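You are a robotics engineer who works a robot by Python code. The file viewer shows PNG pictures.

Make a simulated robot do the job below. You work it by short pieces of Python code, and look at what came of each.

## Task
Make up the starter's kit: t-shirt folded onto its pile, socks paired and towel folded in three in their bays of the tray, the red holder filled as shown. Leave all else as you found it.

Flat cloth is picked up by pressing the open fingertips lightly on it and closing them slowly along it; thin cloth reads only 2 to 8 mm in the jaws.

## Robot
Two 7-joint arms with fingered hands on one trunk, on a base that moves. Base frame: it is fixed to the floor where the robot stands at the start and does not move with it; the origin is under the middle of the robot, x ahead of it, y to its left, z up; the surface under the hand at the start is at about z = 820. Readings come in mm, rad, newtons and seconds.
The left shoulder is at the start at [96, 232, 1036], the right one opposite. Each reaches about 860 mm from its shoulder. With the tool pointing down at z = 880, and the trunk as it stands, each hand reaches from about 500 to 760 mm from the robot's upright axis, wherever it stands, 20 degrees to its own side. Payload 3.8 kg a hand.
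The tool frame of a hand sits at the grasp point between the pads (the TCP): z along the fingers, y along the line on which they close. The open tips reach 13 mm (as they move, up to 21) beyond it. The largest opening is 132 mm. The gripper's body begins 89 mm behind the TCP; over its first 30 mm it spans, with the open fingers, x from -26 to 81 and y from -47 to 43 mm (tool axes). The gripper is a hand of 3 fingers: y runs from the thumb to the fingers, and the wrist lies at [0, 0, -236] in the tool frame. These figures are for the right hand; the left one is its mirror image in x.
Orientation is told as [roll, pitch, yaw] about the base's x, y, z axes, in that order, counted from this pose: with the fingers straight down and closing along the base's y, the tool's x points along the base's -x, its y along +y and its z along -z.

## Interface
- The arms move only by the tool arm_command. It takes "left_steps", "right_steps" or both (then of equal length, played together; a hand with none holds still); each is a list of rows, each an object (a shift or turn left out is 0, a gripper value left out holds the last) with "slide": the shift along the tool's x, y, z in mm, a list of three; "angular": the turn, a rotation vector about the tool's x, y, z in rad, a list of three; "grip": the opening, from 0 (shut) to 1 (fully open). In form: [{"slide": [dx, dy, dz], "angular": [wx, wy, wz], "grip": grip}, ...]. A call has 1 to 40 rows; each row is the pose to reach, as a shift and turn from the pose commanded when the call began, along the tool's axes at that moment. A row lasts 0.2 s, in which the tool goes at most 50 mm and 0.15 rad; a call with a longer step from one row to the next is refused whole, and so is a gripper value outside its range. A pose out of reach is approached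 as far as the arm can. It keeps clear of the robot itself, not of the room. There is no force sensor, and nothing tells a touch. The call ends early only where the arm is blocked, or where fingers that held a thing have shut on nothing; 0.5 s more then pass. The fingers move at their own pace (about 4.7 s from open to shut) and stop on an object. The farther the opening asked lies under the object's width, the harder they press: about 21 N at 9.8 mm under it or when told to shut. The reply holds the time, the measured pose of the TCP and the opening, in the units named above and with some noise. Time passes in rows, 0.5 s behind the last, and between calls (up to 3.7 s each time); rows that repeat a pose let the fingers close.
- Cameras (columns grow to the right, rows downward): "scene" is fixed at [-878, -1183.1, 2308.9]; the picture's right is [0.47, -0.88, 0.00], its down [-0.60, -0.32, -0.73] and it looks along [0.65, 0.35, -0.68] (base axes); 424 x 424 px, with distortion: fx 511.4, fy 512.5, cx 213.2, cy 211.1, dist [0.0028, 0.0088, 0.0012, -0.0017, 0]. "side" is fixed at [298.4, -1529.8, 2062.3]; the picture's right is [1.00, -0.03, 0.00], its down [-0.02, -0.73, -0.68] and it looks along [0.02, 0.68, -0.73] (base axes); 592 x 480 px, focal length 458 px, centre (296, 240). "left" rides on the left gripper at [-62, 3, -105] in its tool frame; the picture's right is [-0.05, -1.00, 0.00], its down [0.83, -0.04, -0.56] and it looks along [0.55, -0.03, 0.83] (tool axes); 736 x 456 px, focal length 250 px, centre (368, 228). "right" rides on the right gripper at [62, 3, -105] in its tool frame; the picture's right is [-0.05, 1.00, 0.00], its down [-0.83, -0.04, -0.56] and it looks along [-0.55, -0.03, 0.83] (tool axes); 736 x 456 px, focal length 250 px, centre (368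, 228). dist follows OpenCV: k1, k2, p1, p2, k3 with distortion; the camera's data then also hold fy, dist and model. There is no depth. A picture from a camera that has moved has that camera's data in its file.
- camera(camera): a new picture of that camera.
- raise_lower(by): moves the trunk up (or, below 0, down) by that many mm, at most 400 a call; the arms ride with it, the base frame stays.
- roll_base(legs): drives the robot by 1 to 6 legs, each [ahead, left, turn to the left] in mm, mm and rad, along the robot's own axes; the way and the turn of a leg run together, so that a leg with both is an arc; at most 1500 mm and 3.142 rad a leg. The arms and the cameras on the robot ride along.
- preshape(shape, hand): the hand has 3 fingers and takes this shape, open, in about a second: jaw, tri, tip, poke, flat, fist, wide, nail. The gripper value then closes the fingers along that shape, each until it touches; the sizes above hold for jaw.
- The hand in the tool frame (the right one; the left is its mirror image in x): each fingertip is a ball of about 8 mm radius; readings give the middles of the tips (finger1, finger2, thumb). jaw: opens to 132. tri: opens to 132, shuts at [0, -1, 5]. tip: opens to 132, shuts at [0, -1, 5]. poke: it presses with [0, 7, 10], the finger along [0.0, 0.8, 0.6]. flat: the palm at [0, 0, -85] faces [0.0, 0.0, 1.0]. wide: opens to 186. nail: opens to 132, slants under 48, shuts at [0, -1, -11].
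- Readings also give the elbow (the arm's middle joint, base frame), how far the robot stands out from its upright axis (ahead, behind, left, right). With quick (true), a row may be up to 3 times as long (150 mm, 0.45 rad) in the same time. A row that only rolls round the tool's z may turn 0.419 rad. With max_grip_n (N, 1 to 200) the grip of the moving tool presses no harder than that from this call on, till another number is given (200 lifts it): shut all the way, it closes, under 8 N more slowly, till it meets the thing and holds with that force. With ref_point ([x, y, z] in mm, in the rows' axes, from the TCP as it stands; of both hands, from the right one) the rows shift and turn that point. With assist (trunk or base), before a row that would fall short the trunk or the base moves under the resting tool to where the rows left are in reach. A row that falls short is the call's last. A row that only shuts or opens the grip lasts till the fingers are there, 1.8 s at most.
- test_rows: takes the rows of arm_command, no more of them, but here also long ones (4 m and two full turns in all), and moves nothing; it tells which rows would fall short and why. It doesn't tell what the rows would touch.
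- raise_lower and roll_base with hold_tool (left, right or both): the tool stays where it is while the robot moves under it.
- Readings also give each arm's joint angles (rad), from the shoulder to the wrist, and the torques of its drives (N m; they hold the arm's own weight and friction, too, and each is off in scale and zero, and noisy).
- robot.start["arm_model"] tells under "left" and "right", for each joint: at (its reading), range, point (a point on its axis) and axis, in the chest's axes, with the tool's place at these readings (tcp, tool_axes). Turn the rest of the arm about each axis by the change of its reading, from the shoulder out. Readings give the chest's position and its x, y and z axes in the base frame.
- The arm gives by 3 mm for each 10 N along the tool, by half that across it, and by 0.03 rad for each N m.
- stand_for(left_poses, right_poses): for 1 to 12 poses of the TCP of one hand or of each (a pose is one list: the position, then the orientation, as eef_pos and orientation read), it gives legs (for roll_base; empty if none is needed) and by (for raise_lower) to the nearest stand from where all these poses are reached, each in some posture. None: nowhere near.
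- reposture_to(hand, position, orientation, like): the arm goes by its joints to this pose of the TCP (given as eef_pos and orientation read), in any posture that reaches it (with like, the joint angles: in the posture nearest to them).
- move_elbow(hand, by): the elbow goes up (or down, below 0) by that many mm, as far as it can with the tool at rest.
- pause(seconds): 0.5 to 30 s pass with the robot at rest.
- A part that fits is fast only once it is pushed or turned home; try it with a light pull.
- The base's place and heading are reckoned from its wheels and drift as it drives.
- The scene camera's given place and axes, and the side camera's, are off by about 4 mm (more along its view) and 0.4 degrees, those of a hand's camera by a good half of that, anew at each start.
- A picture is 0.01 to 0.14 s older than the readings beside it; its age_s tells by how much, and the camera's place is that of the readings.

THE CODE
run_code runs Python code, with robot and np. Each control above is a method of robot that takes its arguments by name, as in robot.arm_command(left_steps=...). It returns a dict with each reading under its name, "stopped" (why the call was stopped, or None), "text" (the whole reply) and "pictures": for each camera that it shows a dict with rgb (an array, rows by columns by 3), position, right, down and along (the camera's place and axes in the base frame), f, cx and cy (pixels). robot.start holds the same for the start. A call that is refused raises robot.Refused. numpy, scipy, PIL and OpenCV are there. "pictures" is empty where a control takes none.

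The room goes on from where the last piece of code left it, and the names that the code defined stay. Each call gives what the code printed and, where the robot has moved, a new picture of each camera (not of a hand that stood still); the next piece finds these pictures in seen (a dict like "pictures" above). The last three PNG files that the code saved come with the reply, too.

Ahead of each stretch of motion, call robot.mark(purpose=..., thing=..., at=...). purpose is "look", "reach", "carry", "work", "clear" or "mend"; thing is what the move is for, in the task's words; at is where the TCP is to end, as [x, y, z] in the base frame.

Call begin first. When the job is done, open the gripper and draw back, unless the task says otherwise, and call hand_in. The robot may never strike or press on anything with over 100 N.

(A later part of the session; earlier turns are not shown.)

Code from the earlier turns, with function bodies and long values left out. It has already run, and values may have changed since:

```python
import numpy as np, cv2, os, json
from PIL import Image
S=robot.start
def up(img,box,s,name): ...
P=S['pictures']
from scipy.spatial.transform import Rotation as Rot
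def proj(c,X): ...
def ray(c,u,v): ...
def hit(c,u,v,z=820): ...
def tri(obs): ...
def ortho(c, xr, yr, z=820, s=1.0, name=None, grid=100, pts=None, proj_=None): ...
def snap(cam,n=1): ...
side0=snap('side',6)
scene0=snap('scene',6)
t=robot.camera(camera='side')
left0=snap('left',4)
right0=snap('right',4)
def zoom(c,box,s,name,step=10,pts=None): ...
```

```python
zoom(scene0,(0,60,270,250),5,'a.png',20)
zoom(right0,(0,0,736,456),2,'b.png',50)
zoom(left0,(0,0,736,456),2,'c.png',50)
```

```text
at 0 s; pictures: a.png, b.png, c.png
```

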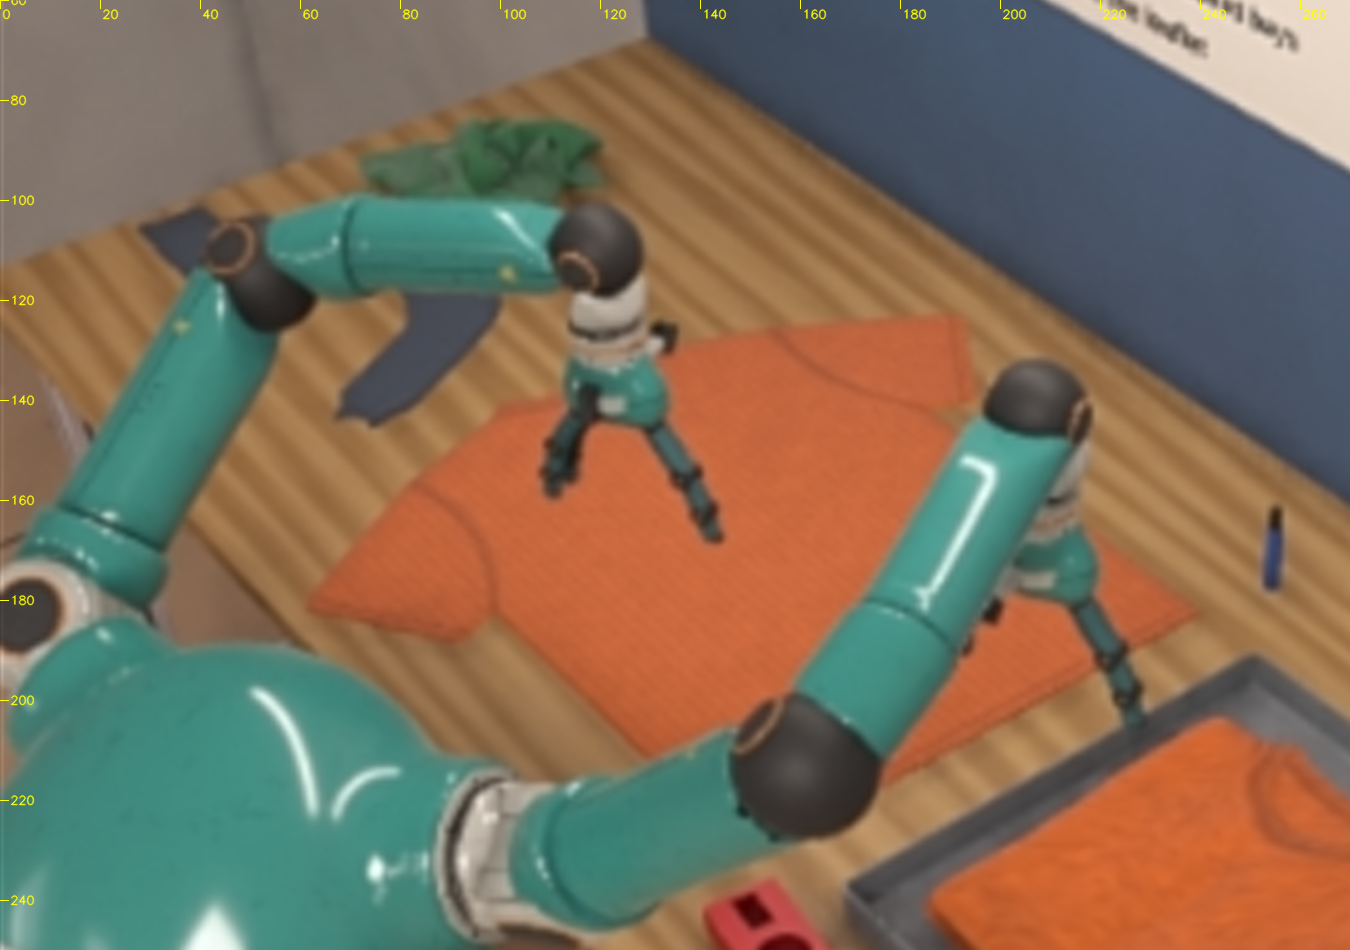

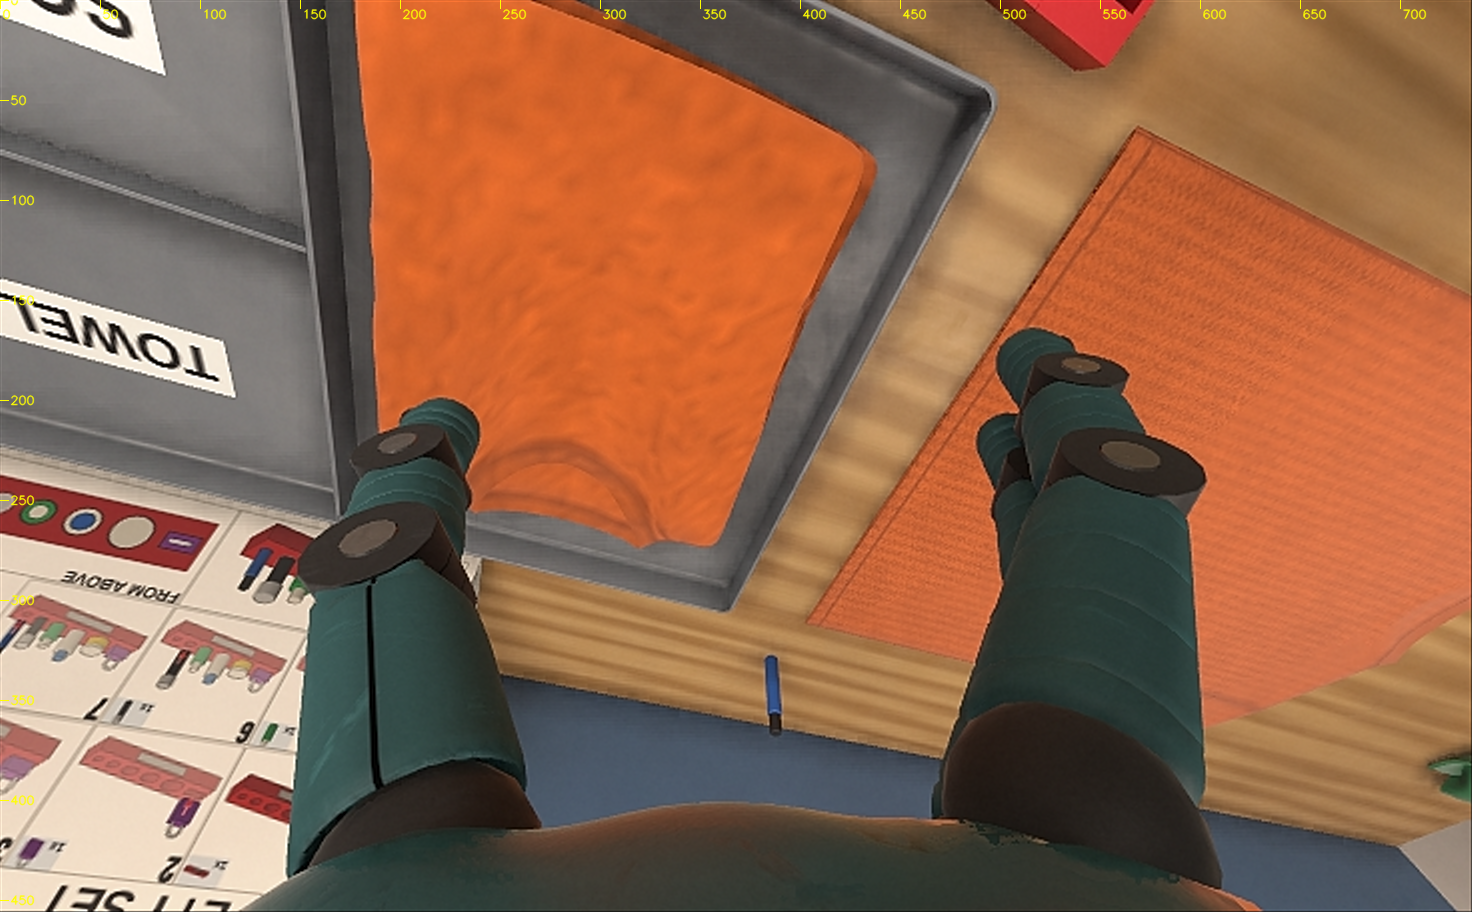

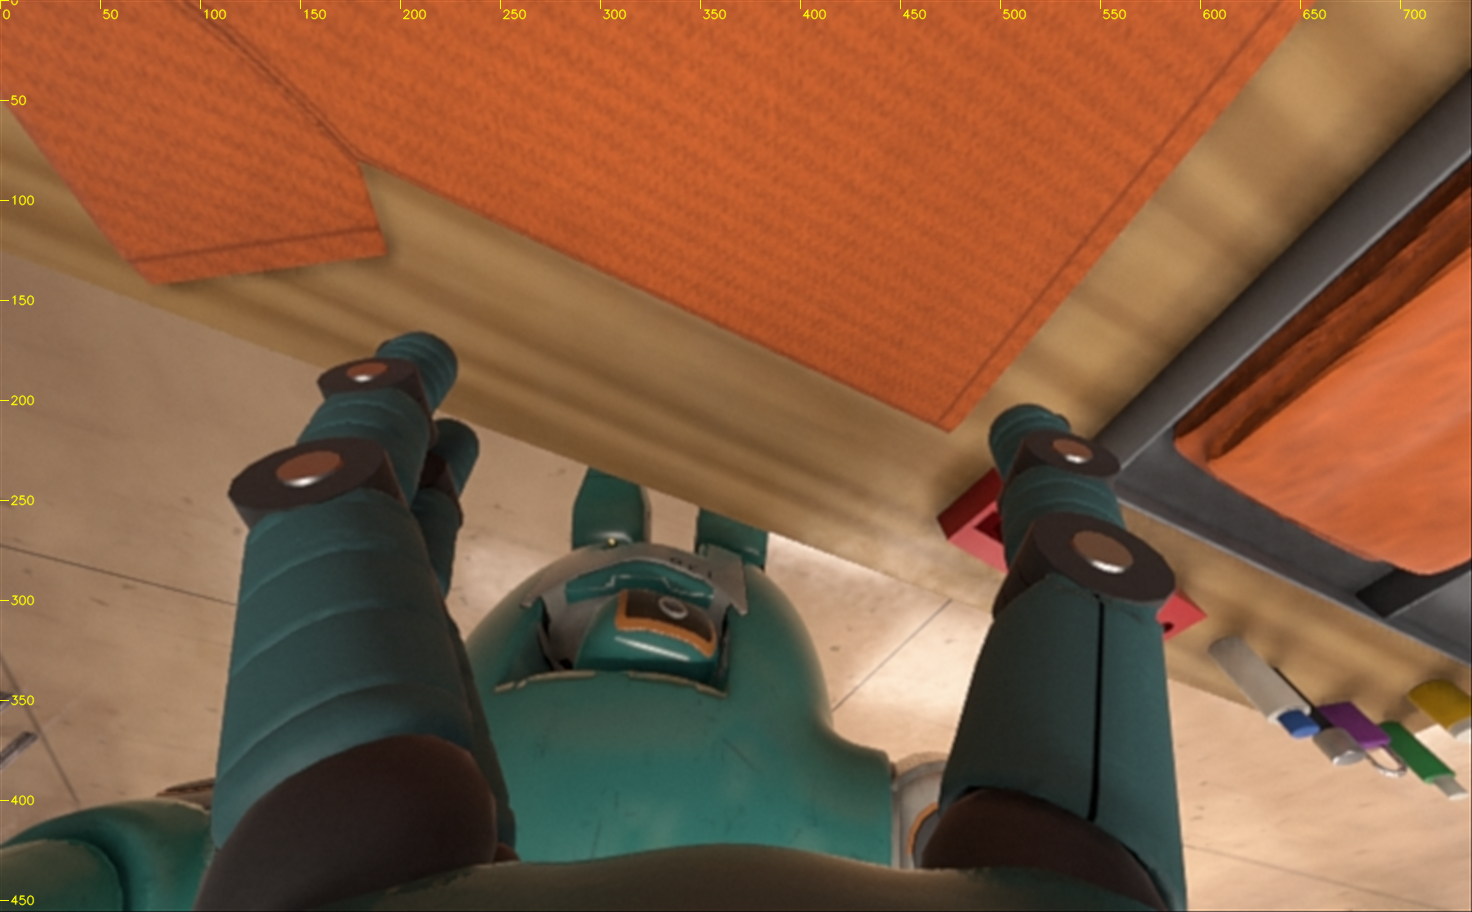

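```python
from scipy.optimize import least_squares
CAM={'side':side0,'scene':scene0,'right':right0,'left':left0}
OBS=[]
def add(cam,org,s,d):
    for k,(a,b) in d.items(): OBS.append((cam,k,org[0]+a/s,org[1]+b/s))
add('side',(130,200),4,dict(hemN=(644,63),hemF=(1152,194),sBL=(527,565),sTL=(587,585),sTR=(501,777),sBR=(435,754),tBL=(800,657),tTL=(867,679),tTR=(801,886),tBR=(729,862),
 h0=(568,81),h1=(538,118),h2=(509,154),h3=(482,187),h4=(458,217),h5=(437,243),tabNR=(30,768),jM=(706,501),jN=(461,421),jF=(998,595),jR=(541,908),lfL=(1086,510),lfR=(948,1038),bot=(346,311),tor=(284,385),jar=(228,658),grn=(104,659)))
add('side',(270,50),5,dict(slFt=(1002,604),slFl=(884,677),apF=(829,653),shF=(822,494),shN=(381,405),coN=(532,399),coF=(697,432),mkB=(840,1036),mkT=(868,948),tabFL=(1165,209),tabNL=(383,79),thR=(188,903),thL=(262,527)))
add('scene',(130,160),4,dict(hemF=(438,91),sTL=(575,529),sBL=(534,558),sTR=(704,644),sBR=(665,676),tTL=(739,413),tBL=(702,439),tTR=(867,515),tBR=(834,543),h0=(82,327),h1=(107,362),h2=(132,396),h3=(155,427),h4=(176,455),h5=(193,480),tabNR=(515,968),jM=(566,421),jN=(397,527),jF=(727,311),jR=(832,650),lfL=(676,246),lfR=(1003,489),bot=(273,534),tor=(326,602),jar=(540,752),grn=(514,819),mkB=(497,68),mkT=(500,8)))
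add('scene',(0,60),5,dict(slNt=(306,608),slNl=(461,642),apN=(497,612),shN=(413,484),coN=(500,406),shF=(773,331),slFt=(963,313),slFl=(976,402),tabFL=(648,38),thL=(712,533),thR=(1133,716)))
add('right',(0,0),2,dict(hemN=(1137,127),hemF=(806,623),mkB=(771,660),mkT=(775,732),tTL=(235,397),tBL=(225,341),sTL=(165,75),jM=(306,249),jF=(335,492),tabFL=(1397,846)))
add('left',(0,0),2,dict(hemN=(950,433),apN=(358,161),slNl=(387,254),slNt=(154,284),bot=(1303,728),tor=(1347,755),grn=(1457,793),h5=(1166,629)))
names=sorted(set(o[1] for o in OBS))
flat=['hemN','hemF','slFt','slFl','apF','shF','shN','coN','coF','slNt','slNl','apN']
ontab=['tabNR','tabFL','tabNL','mkB']
def adj(c,p):
    R=Rot.from_rotvec(p[:3]).as_matrix(); d=dict(c)
    for k in ['right','down','along']: d[k]=R@c[k]
    d['position']=c['position']+p[3:6]; return d
X0=[]
for n in names:
    ob=[(CAM[c],u,v) for c,k,u,v in OBS if k==n]
    X0.append(tri(ob)[0] if len(ob)>1 else hit(*ob[0]))
X0=np.array(X0); cn=list(CAM)
def tool_R(o): return Rot.from_euler('xyz',o).as_matrix()@np.diag([-1,1,-1.])
thL=np.array(S['left_eef_pos'])+tool_R(S['left_orientation'])@np.array(S['left_fingertips'][2])
thR=np.array(S['right_eef_pos'])+tool_R(S['right_orientation'])@np.array(S['right_fingertips'][2])
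def res(p):
    cs={c:adj(CAM[c],p[6*i:6*i+6]) for i,c in enumerate(cn)}
    zt=p[24]; X=p[25:].reshape(-1,3); r=[]
    for c,k,u,v in OBS: r+=list((proj(cs[c],X[names.index(k)])-[u,v])/(0.5 if c in('side','scene') else 0.8))
    for i,c in enumerate(cn):
        r+=list(p[6*i:6*i+3]/(0.006 if i<2 else 0.005))+list(p[6*i+3:6*i+6]/(5 if i<2 else 3.5))
    for k in flat: r.append((X[names.index(k),2]-zt-2)/1.0)
    for k in ontab: r.append((X[names.index(k),2]-zt)/1.5)
    r+=list((X[names.index('thL')]-thL)/3.5)+list((X[names.index('thR')]-thR)/3.5)
    return np.array(r)
sol=least_squares(res,np.r_[np.zeros(24),820,X0.ravel()],loss='soft_l1',x_scale='jac')
p=sol.x; print('cost',sol.cost,'zt',p[24]); print(np.round(p[:24].reshape(4,6),4))
PT={n:p[25:].reshape(-1,3)[i] for i,n in enumerate(names)}
ADJ={c:p[6*i:6*i+6].copy() for i,c in enumerate(cn)}
for n in names: print(n,np.round(PT[n],1))
r=res(p)[:2*len(OBS)].reshape(-1,2)
print([(o[0],o[1],np.round(x,1)) for o,x in zip(OBS,r) if np.abs(x).max()>1.8])
print(thL,thR)
```

```text
cost 27.89367305752444 zt 822.0748586052412
[[-2.9000e-03  9.5000e-03  6.0000e-04  2.4100e-02 -4.1390e-01  2.1820e+00]
 [ 6.7000e-03  1.3000e-03 -2.5000e-03  1.5402e+00  2.5203e+00 -6.4420e-01]
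 [ 1.1000e-03 -0.0000e+00  8.0000e-04 -2.0710e+00  1.0938e+00  2.2588e+00]
 [-2.7000e-03  2.1000e-03  7.5000e-03  2.8819e+00  6.7050e-01  8.2360e-01]]
apF [920.  -54.3 824.1]
apN [464.9 138.8 824.1]
bot [  62.2 -610.1  912.3]
coF [873.9 270.  824.1]
coN [728.1 332.9 824. ]
grn [ -82.3 -902.2  900.7]
h0 [ 235.2 -295.7  855.4]
h1 [ 207.7 -342.5  854.7]
h2 [ 182.  -387.2  854.5]
h3 [ 159.  -427.1  854.8]
h4 [ 139.1 -462.2  854.8]
h5 [ 122.1 -491.5  854.5]
hemF [ 763.4 -431.8  824. ]
hemN [ 306.1 -244.   824.7]
jF [ 552.5 -849.1  853.4]
jM [ 343.9 -761.9  855. ]
jN [ 152.7 -684.8  863.8]
jR [  220.4 -1064.6   847.9]
jar [  -2.8 -890.9  874.7]
lfL [ 640.4 -764.   830.1]
lfR [  479.8 -1147.9   828.3]
mkB [ 828.7 -472.9  822.6]
mkT [ 827.  -472.8  911.7]
sBL [ 204.7 -796.3  828.6]
sBR [ 142.5 -946.1  828.8]
sTL [ 251.6 -815.2  828.3]
sTR [ 189.8 -963.9  827.2]
shF [967.3 165.3 824.3]
shN [583.6 327.8 824.1]
slFl [957.6 -86.7 824. ]
slFt [1084.4    3.6  824.3]
slNl [415.4 139.2 824.1]
slNt [389.1 293.  823.9]
tBL [ 408.2 -879.8  827.4]
tBR [  346.8 -1029.6   827.6]
tTL [ 454.5 -899.8  828.5]
tTR [  394.7 -1046.1   824.1]
tabFL [1447.2  656.5  821.7]
tabNL [656.1 986.9 822.1]
tabNR [-148.5 -940.8  820. ]
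thL [ 429.7 -148.9 1040.5]
thR [ 354.4 -568.6 1076.8]
tor [  20.2 -682.8  913.7]
[('side', 'jF', array([-1.8,  0.3])), ('right', 'jF', array([ 0.4, 10.3]))]
[ 429.87843346 -147.90793924 1041.82351586] [ 355.4864953  -566.71046428 1079.52384287]
at 0 s; pictures: none, as the robot has not moved
```

```python
ZT=822.0
TH=-np.arctan2(804.6,1927.7)
RT=Rot.from_euler('z',TH).as_matrix()   # table -> base
def B(p): return RT@np.asarray(p,float)
def T(p): return RT.T@np.asarray(p,float)
def totab(c):
    d=dict(c)
    for k in ['right','down','along','position']: d[k]=RT.T@c[k]
    return d
def fix(c,n): return totab(adj(c,ADJ[n]))
sideT=fix(side0,'side'); sceneT=fix(scene0,'scene')
for n in names: print(n,np.round(T(PT[n]),1))
ortho(sideT,(100,1120),(-1000,1250),z=ZT+2,s=0.72,name='a.png')
zoom(side0,(130,30,350,280),4.5,'b.png',20)
zoom(scene0,(0,160,200,424),4,'c.png',20)
```

```text
apF [870.  304.3 824.1]
apN [375.6 307.1 824.1]
bot [ 292.4 -539.   912.3]
coF [702.5 585.8 824.1]
coN [543.7 587.6 824. ]
grn [ 271.6 -864.3  900.7]
h0 [ 330.9 -182.3  855.4]
h1 [ 323.6 -236.1  854.7]
h2 [ 317.1 -287.2  854.5]
h3 [ 311.2 -332.9  854.8]
h4 [ 306.4 -372.9  854.8]
h5 [ 302.  -406.6  854.5]
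hemF [ 870.8 -104.5  824. ]
hemN [ 376.5 -107.2  824.7]
jF [ 836.9 -570.8  853.4]
jM [ 610.8 -570.6  855. ]
jN [ 404.7 -573.1  863.8]
jR [ 613.5 -897.5  847.9]
jar [ 340.6 -823.2  874.7]
lfL [ 885.2 -458.3  830.1]
lfR [ 884.9 -874.5  828.3]
mkB [ 946.9 -117.3  822.6]
mkT [ 945.3 -117.8  911.7]
sBL [ 495.6 -656.   828.6]
sBR [ 495.9 -818.2  828.8]
sTL [ 546.2 -655.4  828.3]
sTR [ 546.4 -816.4  827.2]
shF [829.  525.2 824.3]
shN [412.3 527.3 824.1]
slFl [917.1 288.8 824. ]
slFt [999.4 421.  824.3]
slNl [329.7 288.5 824.1]
slNt [246.2 420.3 823.9]
tBL [ 715.6 -654.6  827.4]
tBR [ 716.6 -816.6  827.6]
tTL [ 766.  -655.3  828.5]
tTR [ 767.2 -813.4  824.1]
tabFL [1082.7 1163.2  821.7]
tabNL [ 225.4 1163.4  822.1]
tabNR [ 225.3 -925.4  820. ]
thL [ 453.9   28.1 1040.5]
thR [ 546.1 -388.2 1076.8]
tor [ 281.7 -622.4  913.7]
at 0 s; pictures: a.png, b.png, c.png
```

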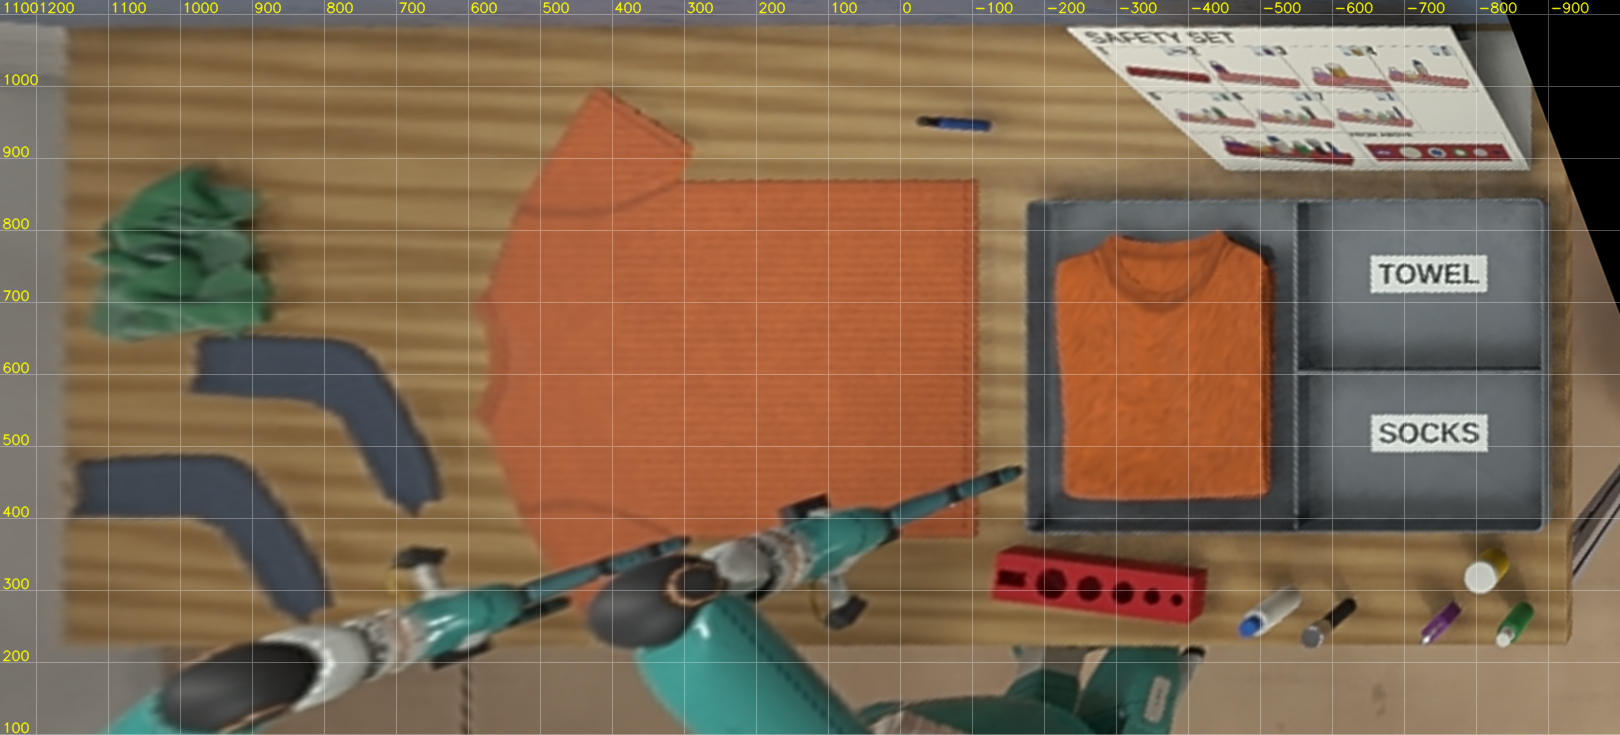

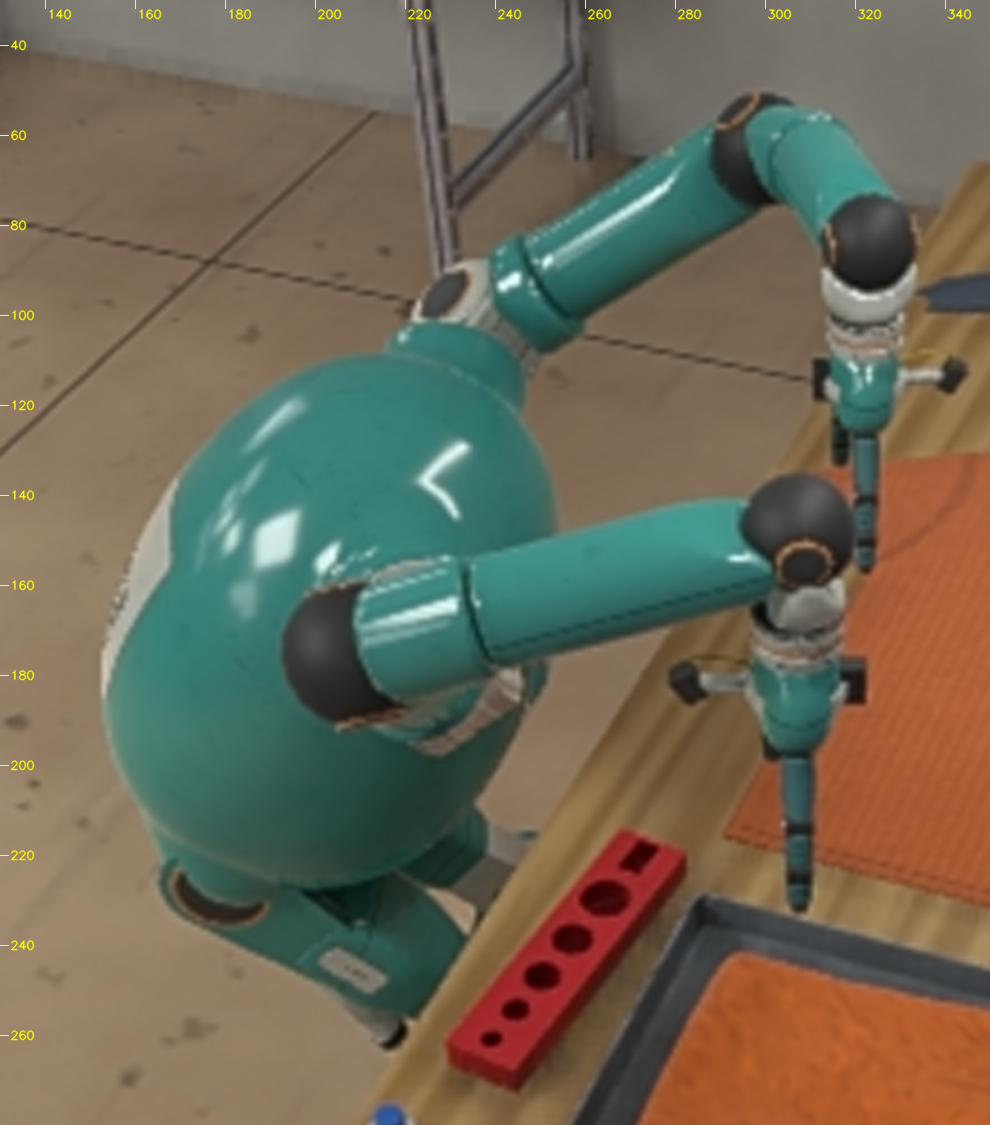

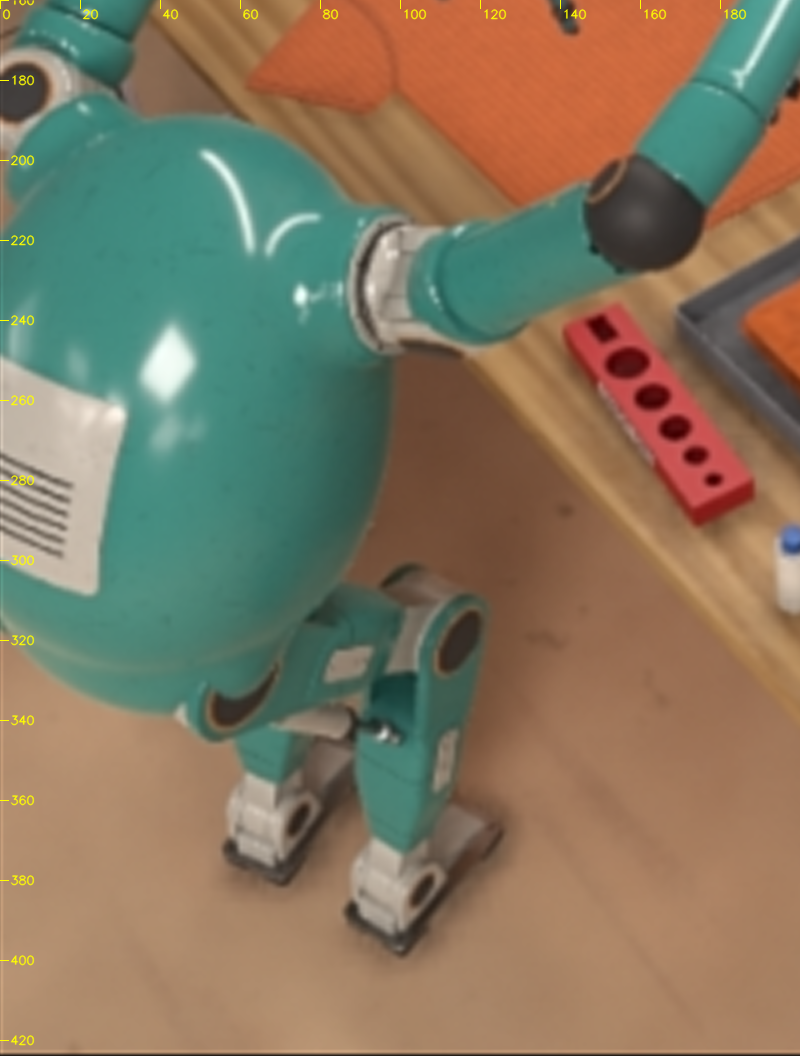

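```python
from scipy.spatial.transform import Slerp
D0=np.diag([-1,1,-1.])
def Rz(a): return Rot.from_euler('z',a,degrees=True).as_matrix()
def Ry(a): return Rot.from_euler('y',a,degrees=True).as_matrix()
def Rx(a): return Rot.from_euler('x',a,degrees=True).as_matrix()
def ORI(yaw=0,tilt=0,tdir=0):
    # table frame. yaw: closing axis (thumb->fingers) turned from +v. fingers lean by tilt toward direction tdir (0=+u)
    return Rz(tdir)@Ry(-tilt)@Rz(-tdir)@Rz(yaw)@D0
def rpy(Rb): return list(Rot.from_matrix(Rb@D0).as_euler('xyz'))
def posel(p,R): return [float(x) for x in B(p)]+[float(x) for x in rpy(RT@R)]
AM=S['arm_model']
def fk(h,q,full=False):
    m=AM[h]; R=np.eye(3); t=np.zeros(3); pts=[];axs=[]
    for i in range(7):
        a=np.array(m['axis'][i]);a/=np.linalg.norm(a); p=np.array(m['point'][i])
        pts.append(R@p+t); axs.append(R@a)
        Ri=Rot.from_rotvec(a*(q[i]-m['at'][i])).as_matrix()
        t=R@(p-Ri@p)+t; R=R@Ri
    P=R@np.array(m['tcp'])+t; Rt=R@np.array(m['tool_axes']).T
    return (P,Rt,np.array(pts),np.array(axs)) if full else (P,Rt)
Cp=np.array(S['chest position']);CR=np.array(S['chest axes']).T
for h in ['left','right']:
    P,R=fk(h,S[h+'_joint angles']); print(Cp+CR@P,S[h+'_eef_pos'],np.round(CR@R,3))
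def sf(L=None,R=None):
    kw={}
    if L: kw['left_poses']=[posel(*x) for x in L]
    if R: kw['right_poses']=[posel(*x) for x in R]
    r=robot.stand_for(**kw); return r
for tl in [0,20,35,50]:
    r=sf([([930,420,835],ORI(0,tl))],[([850,-85,835],ORI(0,tl))]); print(tl,r['text'])
r=sf([([280,410,835],ORI(0,0)),([690,410,835],ORI(0,0))],[([395,-80,835],ORI(0,0)),([580,-80,835],ORI(0,0))]); print(r)
```

```text
[ 430.32724077  -73.35165022 1045.48624069] [430.5, -73.4, 1045.2] [[-1.     0.007 -0.   ]
 [ 0.007  1.    -0.004]
 [ 0.    -0.004 -1.   ]]
[ 355.08803825 -492.699319   1082.80156041] [355.5, -492.1, 1082.9] [[-1.     0.001 -0.004]
 [ 0.001  1.    -0.006]
 [ 0.004 -0.006 -1.   ]]
0 legs: None
by: None
20 legs: None
by: None
35 legs: [[225.0, 150.0, 0.0], [0.0, 0.0, -0.524]]
by: 100.0
50 legs: [[225.0, 150.0, 0.0], [0.0, 0.0, -0.524]]
by: 100.0
{'stopped': None, 'text': 'legs: [[75.0, -75.0, 0.0], [0.0, 0.0, -0.524]]\nby: 100.0', 'legs': [[75.0, -75.0, 0.0], [0.0, 0.0, -0.524]], 'by': 100.0, 'pictures': {}}
at 0 s; pictures: scene, side
```

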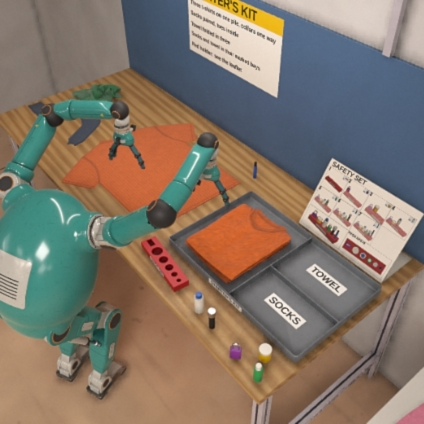

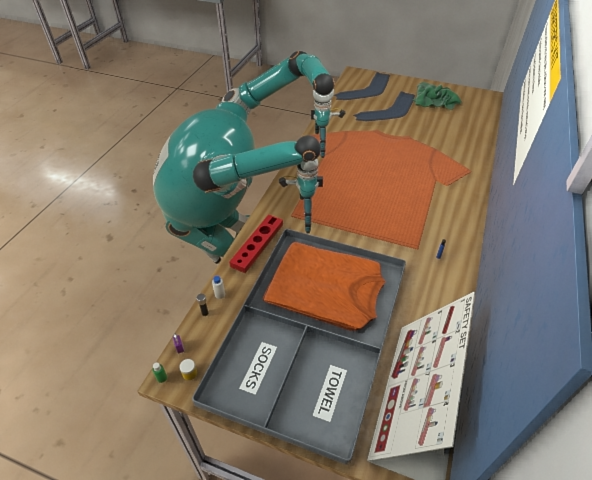

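```python
import time
def rv2m(a,t):
    K=np.array([[0,-a[2],a[1]],[a[2],0,-a[0]],[-a[1],a[0],0]])
    return np.eye(3)+np.sin(t)*K+(1-np.cos(t))*K@K
AMn={h:dict(at=np.array(AM[h]['at']),ax=np.array([np.array(a)/np.linalg.norm(a) for a in AM[h]['axis']]),pt=np.array(AM[h]['point']),rg=np.array(AM[h]['range']),tcp=np.array(AM[h]['tcp']),R=Rot.from_matrix(np.array(AM[h]['tool_axes']).T).as_matrix()) for h in ['left','right']}
def fk(h,q,full=False):
    m=AMn[h]; R=np.eye(3); t=np.zeros(3); pts=np.zeros((7,3));axs=np.zeros((7,3))
    for i in range(7):
        a=m['ax'][i]; p=m['pt'][i]
        pts[i]=R@p+t; axs[i]=R@a
        Ri=rv2m(a,q[i]-m['at'][i])
        t=R@(p-Ri@p)+t; R=R@Ri
    P=R@m['tcp']+t; Rt=R@m['R']
    return (P,Rt,pts,axs) if full else (P,Rt)
def logm3(R):
    w=np.array([R[2,1]-R[1,2],R[0,2]-R[2,0],R[1,0]-R[0,1]])/2; s=np.linalg.norm(w); c=(np.trace(R)-1)/2
    if s<1e-6: return w if c>0 else Rot.from_matrix(R).as_rotvec()
    return w/s*np.arctan2(s,c)
def ik(h,P,R,q0,it=60,mar=0.03):
    m=AMn[h]; q=np.array(q0,float); lo=m['rg'][:,0]+mar; hi=m['rg'][:,1]-mar
    mid=(lo+hi)/2; half=(hi-lo)/2
    for k in range(it):
        p,r,pts,axs=fk(h,q,True)
        e=np.r_[(P-p)/300,logm3(R@r.T)]
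        if k>8 and np.linalg.norm(e)<1e-3: break
        J=np.vstack([np.cross(axs,p-pts).T/300,axs.T])
        w=np.ones(7)
        for _ in range(2):
            Jw=J*w; Ji=Jw.T@np.linalg.inv(Jw@Jw.T+1e-3*np.eye(6))
            dq=w*(Ji@e)
            x=(q-mid)/half; g=-0.3*x**7*(k<it-15)
            dq+=w*(g-Ji@(Jw@g))
            w=np.where(((q<=lo+1e-6)&(dq<0))|((q>=hi-1e-6)&(dq>0)),0,w)
        n=np.abs(dq).max()
        if n>0.3: dq*=0.3/n
        q=np.clip(q+dq,lo,hi)
    p,r=fk(h,q); return q,np.linalg.norm(P-p)+300*np.linalg.norm(logm3(R@r.T))
def margin(h,q):
    rg=AMn[h]['rg']; return np.minimum(q-rg[:,0],rg[:,1]-q)
t0=time.time()
for h,sg in [('left',1),('right',-1)]:
  for yaw in [0,90,180,-90]:
    for tl in [-20,0,25]:
        s=''
        for x in range(250,951,50):
            R=CR.T@ORI(yaw,tl); P=CR.T@(np.array([x,sg*230,835])-Cp)
            best=None
            for q0 in [S[h+'_joint angles'],[2.0,1.2,-1.0,1.3,-0.9,1.6,0.5*sg],[2.0,1.2,-1.0,1.3,-0.9,1.6,2]]:
                q,e=ik(h,P,R,q0)
                if e<2: best=q;break
            s+=('%5.1f'%best[6]) if best is not None else '    .'
        print(h,'%4d %3d'%(yaw,tl),s)
print(time.time()-t0)
```

```text
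left    0 -20     . -0.3 -0.4 -0.5 -0.7 -0.8 -0.9 -1.1    .    .    .    .    .    .    .
left    0   0     .    . -0.2 -0.4 -0.5 -0.6 -0.7 -0.8 -1.0 -1.2    .    .    .    .    .
left    0  25     .    .    .    . -0.0 -0.2 -0.3 -0.5 -0.6 -0.7 -0.9 -1.2    .    .    .
left   90 -20     .  1.2  1.1  1.0  0.9  0.7  0.6  0.4    .    .    .    .    .    .    .
left   90   0     .    .  1.3  1.2  1.1  1.0  0.9  0.7  0.6  0.3    .    .    .    .    .
left   90  25     .    .    .    .  1.5  1.4  1.2  1.1  1.0  0.8  0.7  0.4    .    .    .
left  180 -20     .  2.8  2.7  2.6  2.5  2.4  2.2  2.0    .    .    .    .    .    .    .
left  180   0     .    .  2.9  2.8  2.7  2.6  2.5  2.3  2.2  1.9    .    .    .    .    .
left  180  25     .    .    .    .  2.9  2.9  2.8  2.7  2.5  2.4  2.2  2.0    .    .    .
left  -90 -20     . -1.9 -2.0 -2.1 -2.2 -2.3 -2.5 -2.6    .    .    .    .    .    .    .
left  -90   0     .    . -1.8 -1.9 -2.0 -2.1 -2.3 -2.4 -2.5 -2.8    .    .    .    .    .
left  -90  25     .    .    .    . -1.8 -1.8 -1.9 -2.0 -2.2 -2.3 -2.5 -2.7    .    .    .
right    0 -20   2.5  2.5  2.4  2.3  2.4  2.4  2.2  2.0    .    .    .    .    .    .    .
right    0   0     .    .  2.6  2.6  2.5  2.4  2.5  2.3  2.2  1.9    .    .    .    .    .
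right    0  25     .    .    .    .  3.0  2.9  2.8  2.6  2.5  2.4  2.2  2.0    .    .    .
right   90 -20     .  1.4  1.3  1.1  0.8  0.8  0.7  0.5    .    .    .    .    .    .    .
right   90   0     .    .  1.4  1.3  0.9  0.8  0.9  0.8  0.6  0.4    .    .    .    .    .
right   90  25     .    .    .    .  1.3  1.3  1.2  1.1  1.0  0.8  0.7  0.4    .    .    .
right  180 -20   2.6  2.5  2.4  2.4  2.4 -0.8 -0.9 -1.1    .    .    .    .    .    .    .
right  180   0     .    .  2.7  2.6  2.5  2.4 -0.7 -0.8 -1.0 -1.2    .    .    .    .    .
right  180  25     .    .    .    . -0.1 -0.2 -0.4 -0.5 -0.6 -0.7 -0.9 -1.2    .    .    .
right  -90 -20     . -1.8 -1.9 -2.0 -2.2 -2.3 -2.4 -2.7    .    .    .    .    .    .    .
right  -90   0     .    . -1.8 -1.9 -2.0 -2.1 -2.2 -2.4 -2.5 -2.8    .    .    .    .    .
right  -90  25     .    .    .    . -1.8 -1.8 -2.0 -2.1 -2.2 -2.3 -2.5 -2.7    .    .    .
7.21435809135437
at 0 s; pictures: none, as the robot has not moved
```

```python
HS=['left','right']
ST=dict(S)
def upd(r):
    global ST
    for k,v in r.items():
        if k not in('pictures',): ST[k]=v
    return r
def meas(h): return T(ST[h+'_eef_pos']), RT.T@tool_R(ST[h+'_orientation'])
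def basepose():
    x,y,a=ST['robot x, y, heading']; p=T([x,y,0]); return np.array([p[0],p[1],np.degrees(a-TH)])
def chest(): return T(ST['chest position']), RT.T@np.array(ST['chest axes']).T
def mark(purpose,thing,p): robot.mark(purpose=purpose,thing=thing,at=[float(round(x,1)) for x in B(p)])
def leg_to(u,v,hd,frm=None):
    b=basepose() if frm is None else np.array(frm,float)
    d=Rz(-b[2])@np.array([u-b[0],v-b[1],0]); a=np.radians(hd-b[2])
    if abs(a)>1e-4:
        M=np.array([[np.sin(a),-(1-np.cos(a))],[1-np.cos(a),np.sin(a)]])/a
        d=np.linalg.solve(M,d[:2])
    return [float(d[0]),float(d[1]),float(a)]
def show():
    print('t',ST['clock'],'base',np.round(basepose(),1),'stopped',ST['stopped'])
    for h in HS:
        p,R=meas(h); print(' ',h,np.round(p,1),'z',np.round(R[:,2],2),'y',np.round(R[:,1],2),'w',ST[h+'_width'],'q',np.round(ST[h+'_joint angles'],2))
mark('reach','t-shirt',[275,405,900])
r=upd(robot.raise_lower(by=100)); print(r['text'])
```

```text
clock: 1.8
left_eef_pos: [431.5, -74.1, 1143.2]
left_orientation: [0.0, 0.002, -0.007]
left_width: 131.8
left_shape: jaw
left_fingertips: [[-12.3, 73.4, 5.3], [11.8, 74.2, 5.3], [0.1, -74.5, 3.6]]
left_joint angles: [2.354, 0.504, -1.159, 1.293, -1.182, 1.861, -0.171]
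left_joint torques: [15.54, 6.48, 5.0, -1.24, 0.09, 0.04, 0.01]
left_elbow: [358.1, 200.0, 1283.9]
right_eef_pos: [356.6, -491.9, 1181.3]
right_orientation: [-0.002, 0.007, 0.002]
right_width: 131.8
right_shape: jaw
right_fingertips: [[11.7, 73.9, 4.9], [-12.0, 74.1, 4.1], [0.0, -74.6, 3.6]]
right_joint angles: [0.614, 2.466, -0.244, 1.496, -0.724, 1.702, 1.506]
right_joint torques: [1.82, 7.87, 5.41, -3.33, -0.1, 0.05, 0.28]
right_elbow: [67.1, -453.9, 1359.2]
trunk travel left (down, up): [-420.0, 62.0]
robot x, y, heading: [0.6, 0.7, -0.005]
stands out: [520.0, 280.0, 300.0, 580.0]
chest position: [26.3, -0.1, 1122.6]
chest axes: [[0.9343, 0.0001, -0.3566], [-0.0001, 1.0, 0.0002], [0.3566, -0.0002, 0.9343]]
at 2 s; pictures: scene, right, left, side
```

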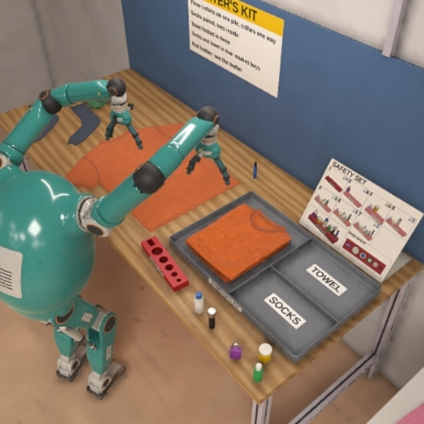

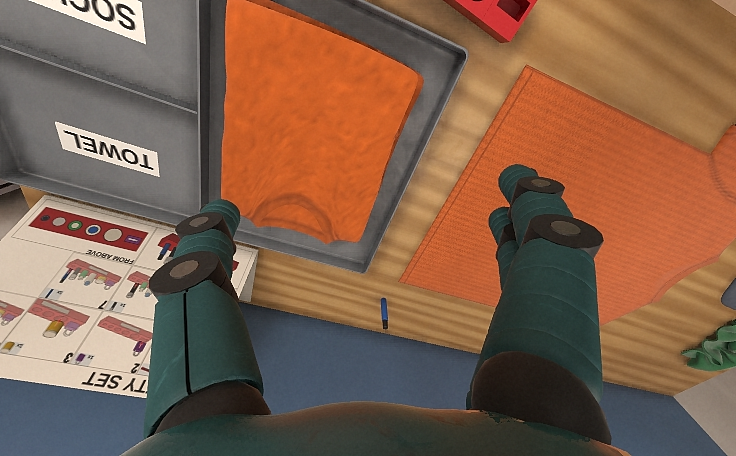

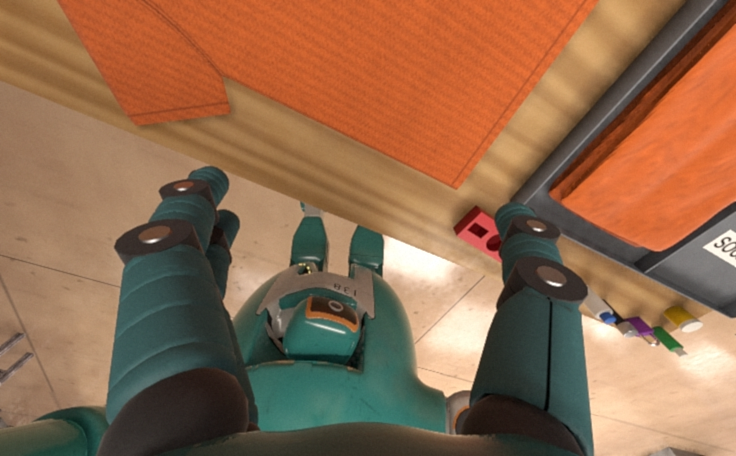

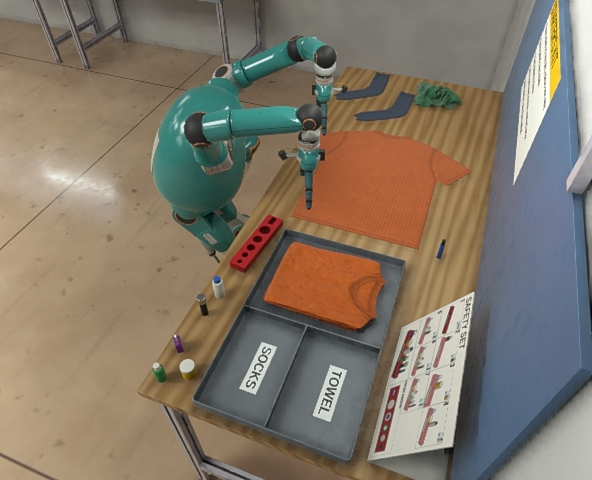

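```python
CH0=(np.array(ST['chest position'])-np.array([0.6,0.7,0]),Ry(np.degrees(np.arcsin(0.3566))))
def chest_at(b,ch=None):
    ch=CH0 if ch is None else ch
    return np.array([b[0],b[1],0])+Rz(b[2])@ch[0], Rz(b[2])@ch[1]
def ikT(h,P,R,q0,b=None,**k):
    cp,cr=chest() if b is None else chest_at(b)
    return ik(h,cr.T@(np.array(P,float)-cp),cr.T@R,q0,**k)
for h,sg in [('left',1)]:
  for yaw in [90]:
    for tl in [-30,-20,0,15,25,35,50]:
        s=''
        for x in range(200,901,25):
            best=None
            for q0 in [ST[h+'_joint angles'],[2.0,1.2,-1.0,1.3,-0.9,1.6,0.5*sg],[1.0,2.2,-0.3,1.5,-0.9,1.6,1]]:
                q,e=ikT(h,[x,sg*230,835],ORI(yaw,tl),q0,b=[0,0,0])
                if e<2: best=q;break
            s+=(' %d'%x) if best is not None else ''
        print(h,'%4d %3d'%(yaw,tl),s)
s1=fix(snap('side',4),'side'); l1=fix(snap('left',2),'left')
zoom(s1,(130,30,350,280),4.5,'a.png',20)
zoom(l1,(200,180,480,456),4,'b.png',20)
```

```text
left   90 -30  200 225 250 275 300 325 350 375 400 425 450 475 500 525 550
left   90 -20  200 250 275 300 325 350 375 400 425 450 475 500 525 550 575 600
left   90   0  325 350 375 400 425 450 475 500 525 550 575 600 625 650 675
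left   90  15  350 375 400 425 450 475 500 525 550 575 600 625 650 675 700 725 750
left   90  25  375 400 425 450 475 500 525 550 575 600 625 650 675 700 725 750 775
left   90  35  425 450 475 500 525 550 575 600 625 650 675 700 725 750 775 800
left   90  50  550 575 600 625 650 675 700 725 750 775 800 825 850
at 2 s; pictures: a.png, b.png
```

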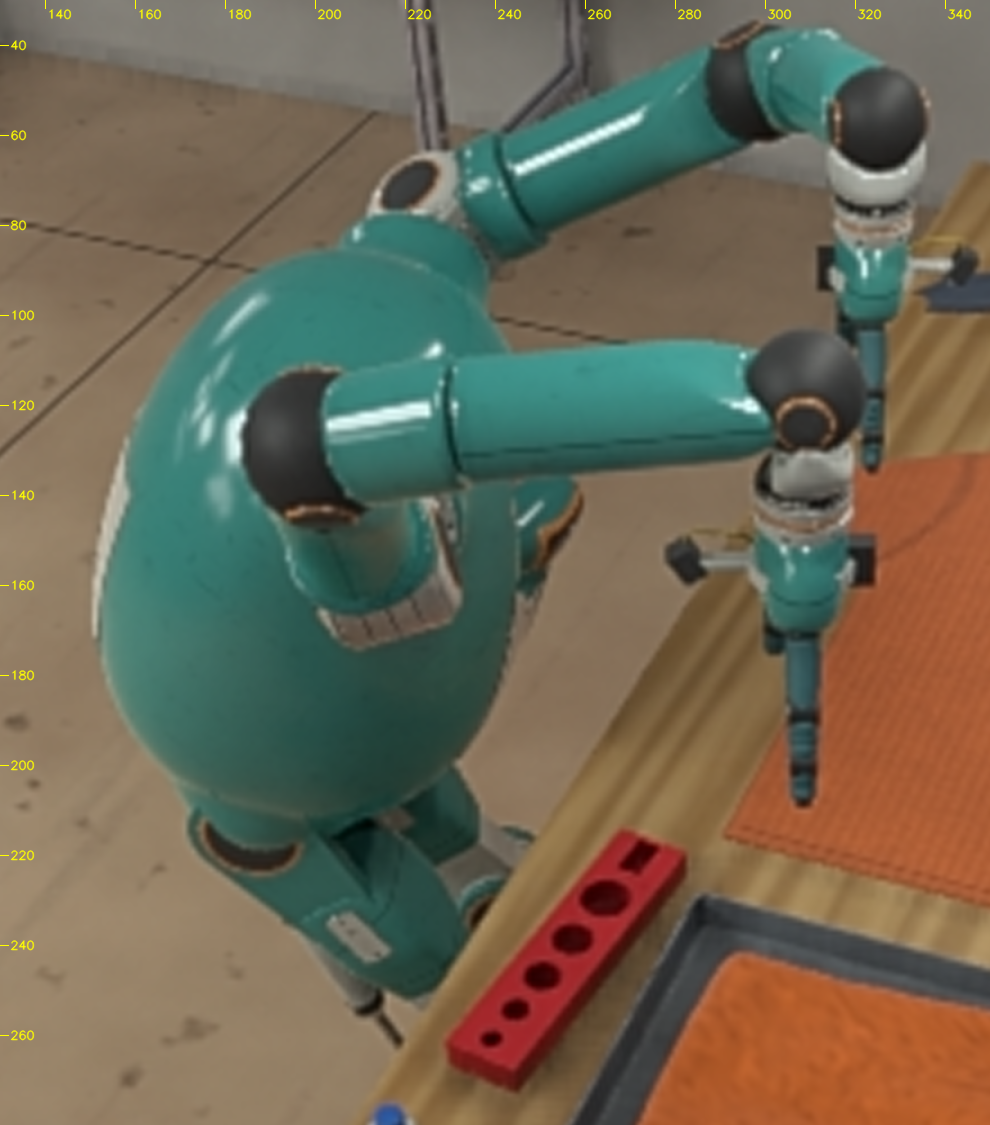

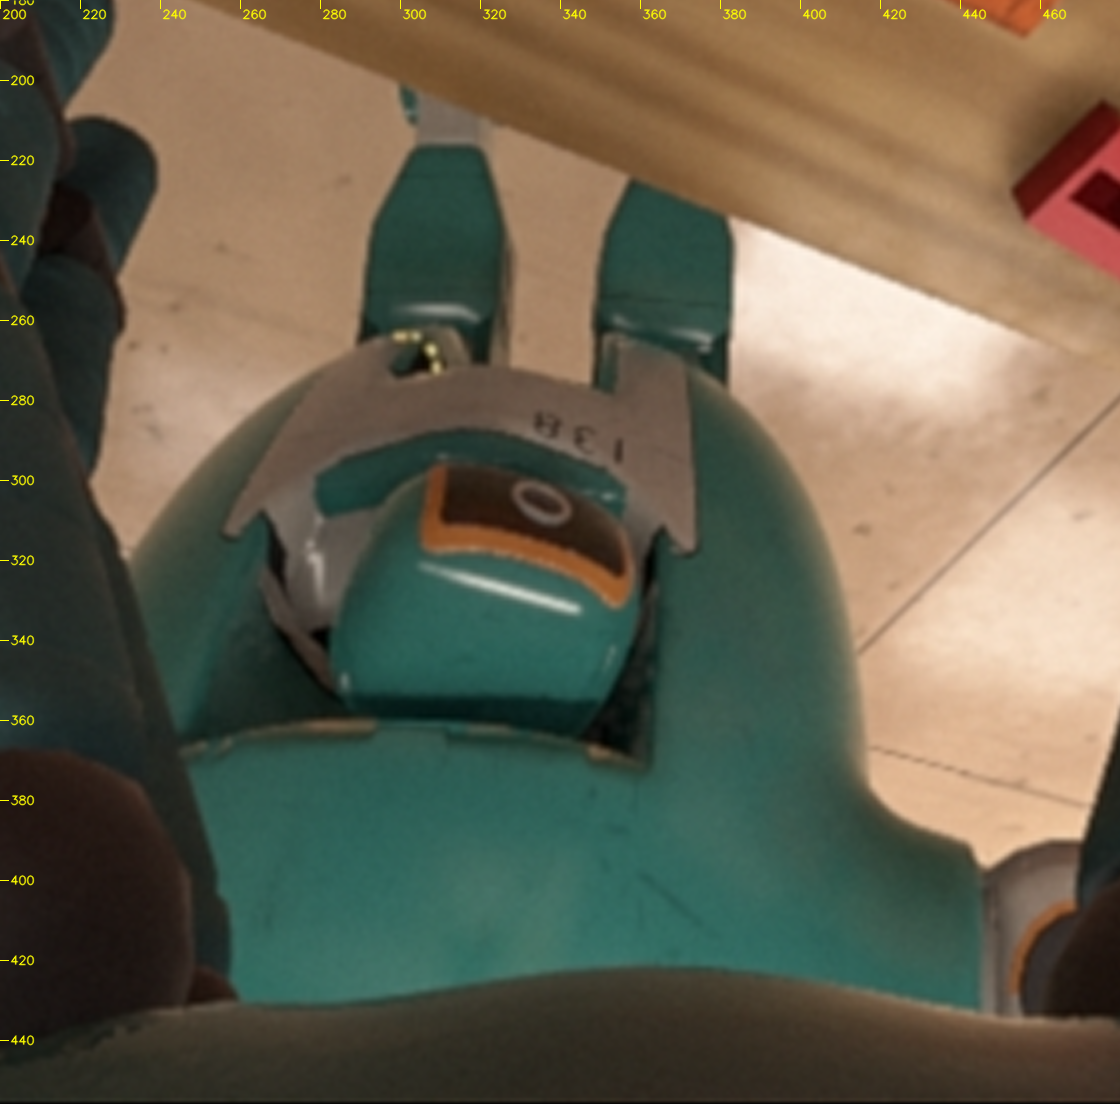

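```python
sb=adj(snap('side'),ADJ['side'])
def hity(c,u,v,y=0):
    d=ray(c,u,v); return c['position']+d*(y-c['position'][1])/d[1]
for uv in [(259,140),(250,160),(246,168),(242,180),(237,190),(230,200),(220,208)]: print(uv,np.round(hity(sb,*uv)),np.round(hity(sb,*uv,-60)))
lb=adj(snap('left'),ADJ['left'])
for uv in [(320,271),(330,296),(325,317),(320,360)]:
    d=ray(lb,*uv); print(uv,[np.round(lb['position']+d*(z-lb['position'][2])/d[2]) for z in (800,850,900,950,1000,1050)])
for u in [760,800,830,860,890,920]:
    r=sf([([u,420,835],ORI(0,0))]); 
    if r['legs'] is None: print(u,None); continue
    b=np.array([0,0,0.])
    x=np.zeros(2);a=0
    for l in r['legs']:
        x+=Rz(np.degrees(a))[:2,:2]@np.array(l[:2]); a+=l[2]
    print(u,r['legs'],r['by'],np.round(T([x[0],x[1],0])),np.degrees(a-TH))
```

```text
(259, 140) [ 190.    0. 1011.] [ 194.  -60. 1053.]
(250, 160) [146.   0. 915.] [152. -60. 960.]
(246, 168) [126.   0. 875.] [133. -60. 921.]
(242, 180) [104.  -0. 811.] [111. -60. 860.]
(237, 190) [ 76.   0. 756.] [ 85. -60. 807.]
(230, 200) [ 39.   0. 699.] [ 50. -60. 752.]
(220, 208) [-11.   0. 652.] [  1. -60. 708.]
(320, 271) [array([ 63.,  23., 800.]), array([111.,  13., 850.]), array([159.,   2., 900.]), array([207.,  -8., 950.]), array([ 256.,  -19., 1000.]), array([ 304.,  -29., 1050.])]
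(330, 296) [array([-26.,   2., 800.]), array([ 32.,  -6., 850.]), array([ 90., -14., 900.]), array([148., -22., 950.]), array([ 206.,  -31., 1000.]), array([ 265.,  -39., 1050.])]
(325, 317) [array([-115.,   19.,  800.]), array([-47.,   9., 850.]), array([ 21.,  -1., 900.]), array([ 89., -11., 950.]), array([ 157.,  -21., 1000.]), array([ 225.,  -31., 1050.])]
(320, 360) [array([-344.,   45.,  800.]), array([-250.,   33.,  850.]), array([-157.,   20.,  900.]), array([-63.,   7., 950.]), array([  30.,   -6., 1000.]), array([ 124.,  -19., 1050.])]
760 [[150.0, 0.0, 0.0], [0.0, 0.0, -1.047]] 0.0 [138.  58.   0.] -37.33358050696379
800 [[225.0, 150.0, 0.0], [0.0, 0.0, -1.047]] 0.0 [150. 225.   0.] -37.33358050696379
830 [[225.0, 150.0, 0.0], [0.0, 0.0, -1.047]] 0.0 [150. 225.   0.] -37.33358050696379
860 [[225.0, 150.0, 0.0], [0.0, 0.0, -1.047]] 0.0 [150. 225.   0.] -37.33358050696379
890 [[225.0, 150.0, 0.0], [0.0, 0.0, -1.047]] 0.0 [150. 225.   0.] -37.33358050696379
920 [[225.0, 150.0, 0.0], [0.0, 0.0, -1.047]] 0.0 [150. 225.   0.] -37.33358050696379
at 2 s; pictures: scene, side
```

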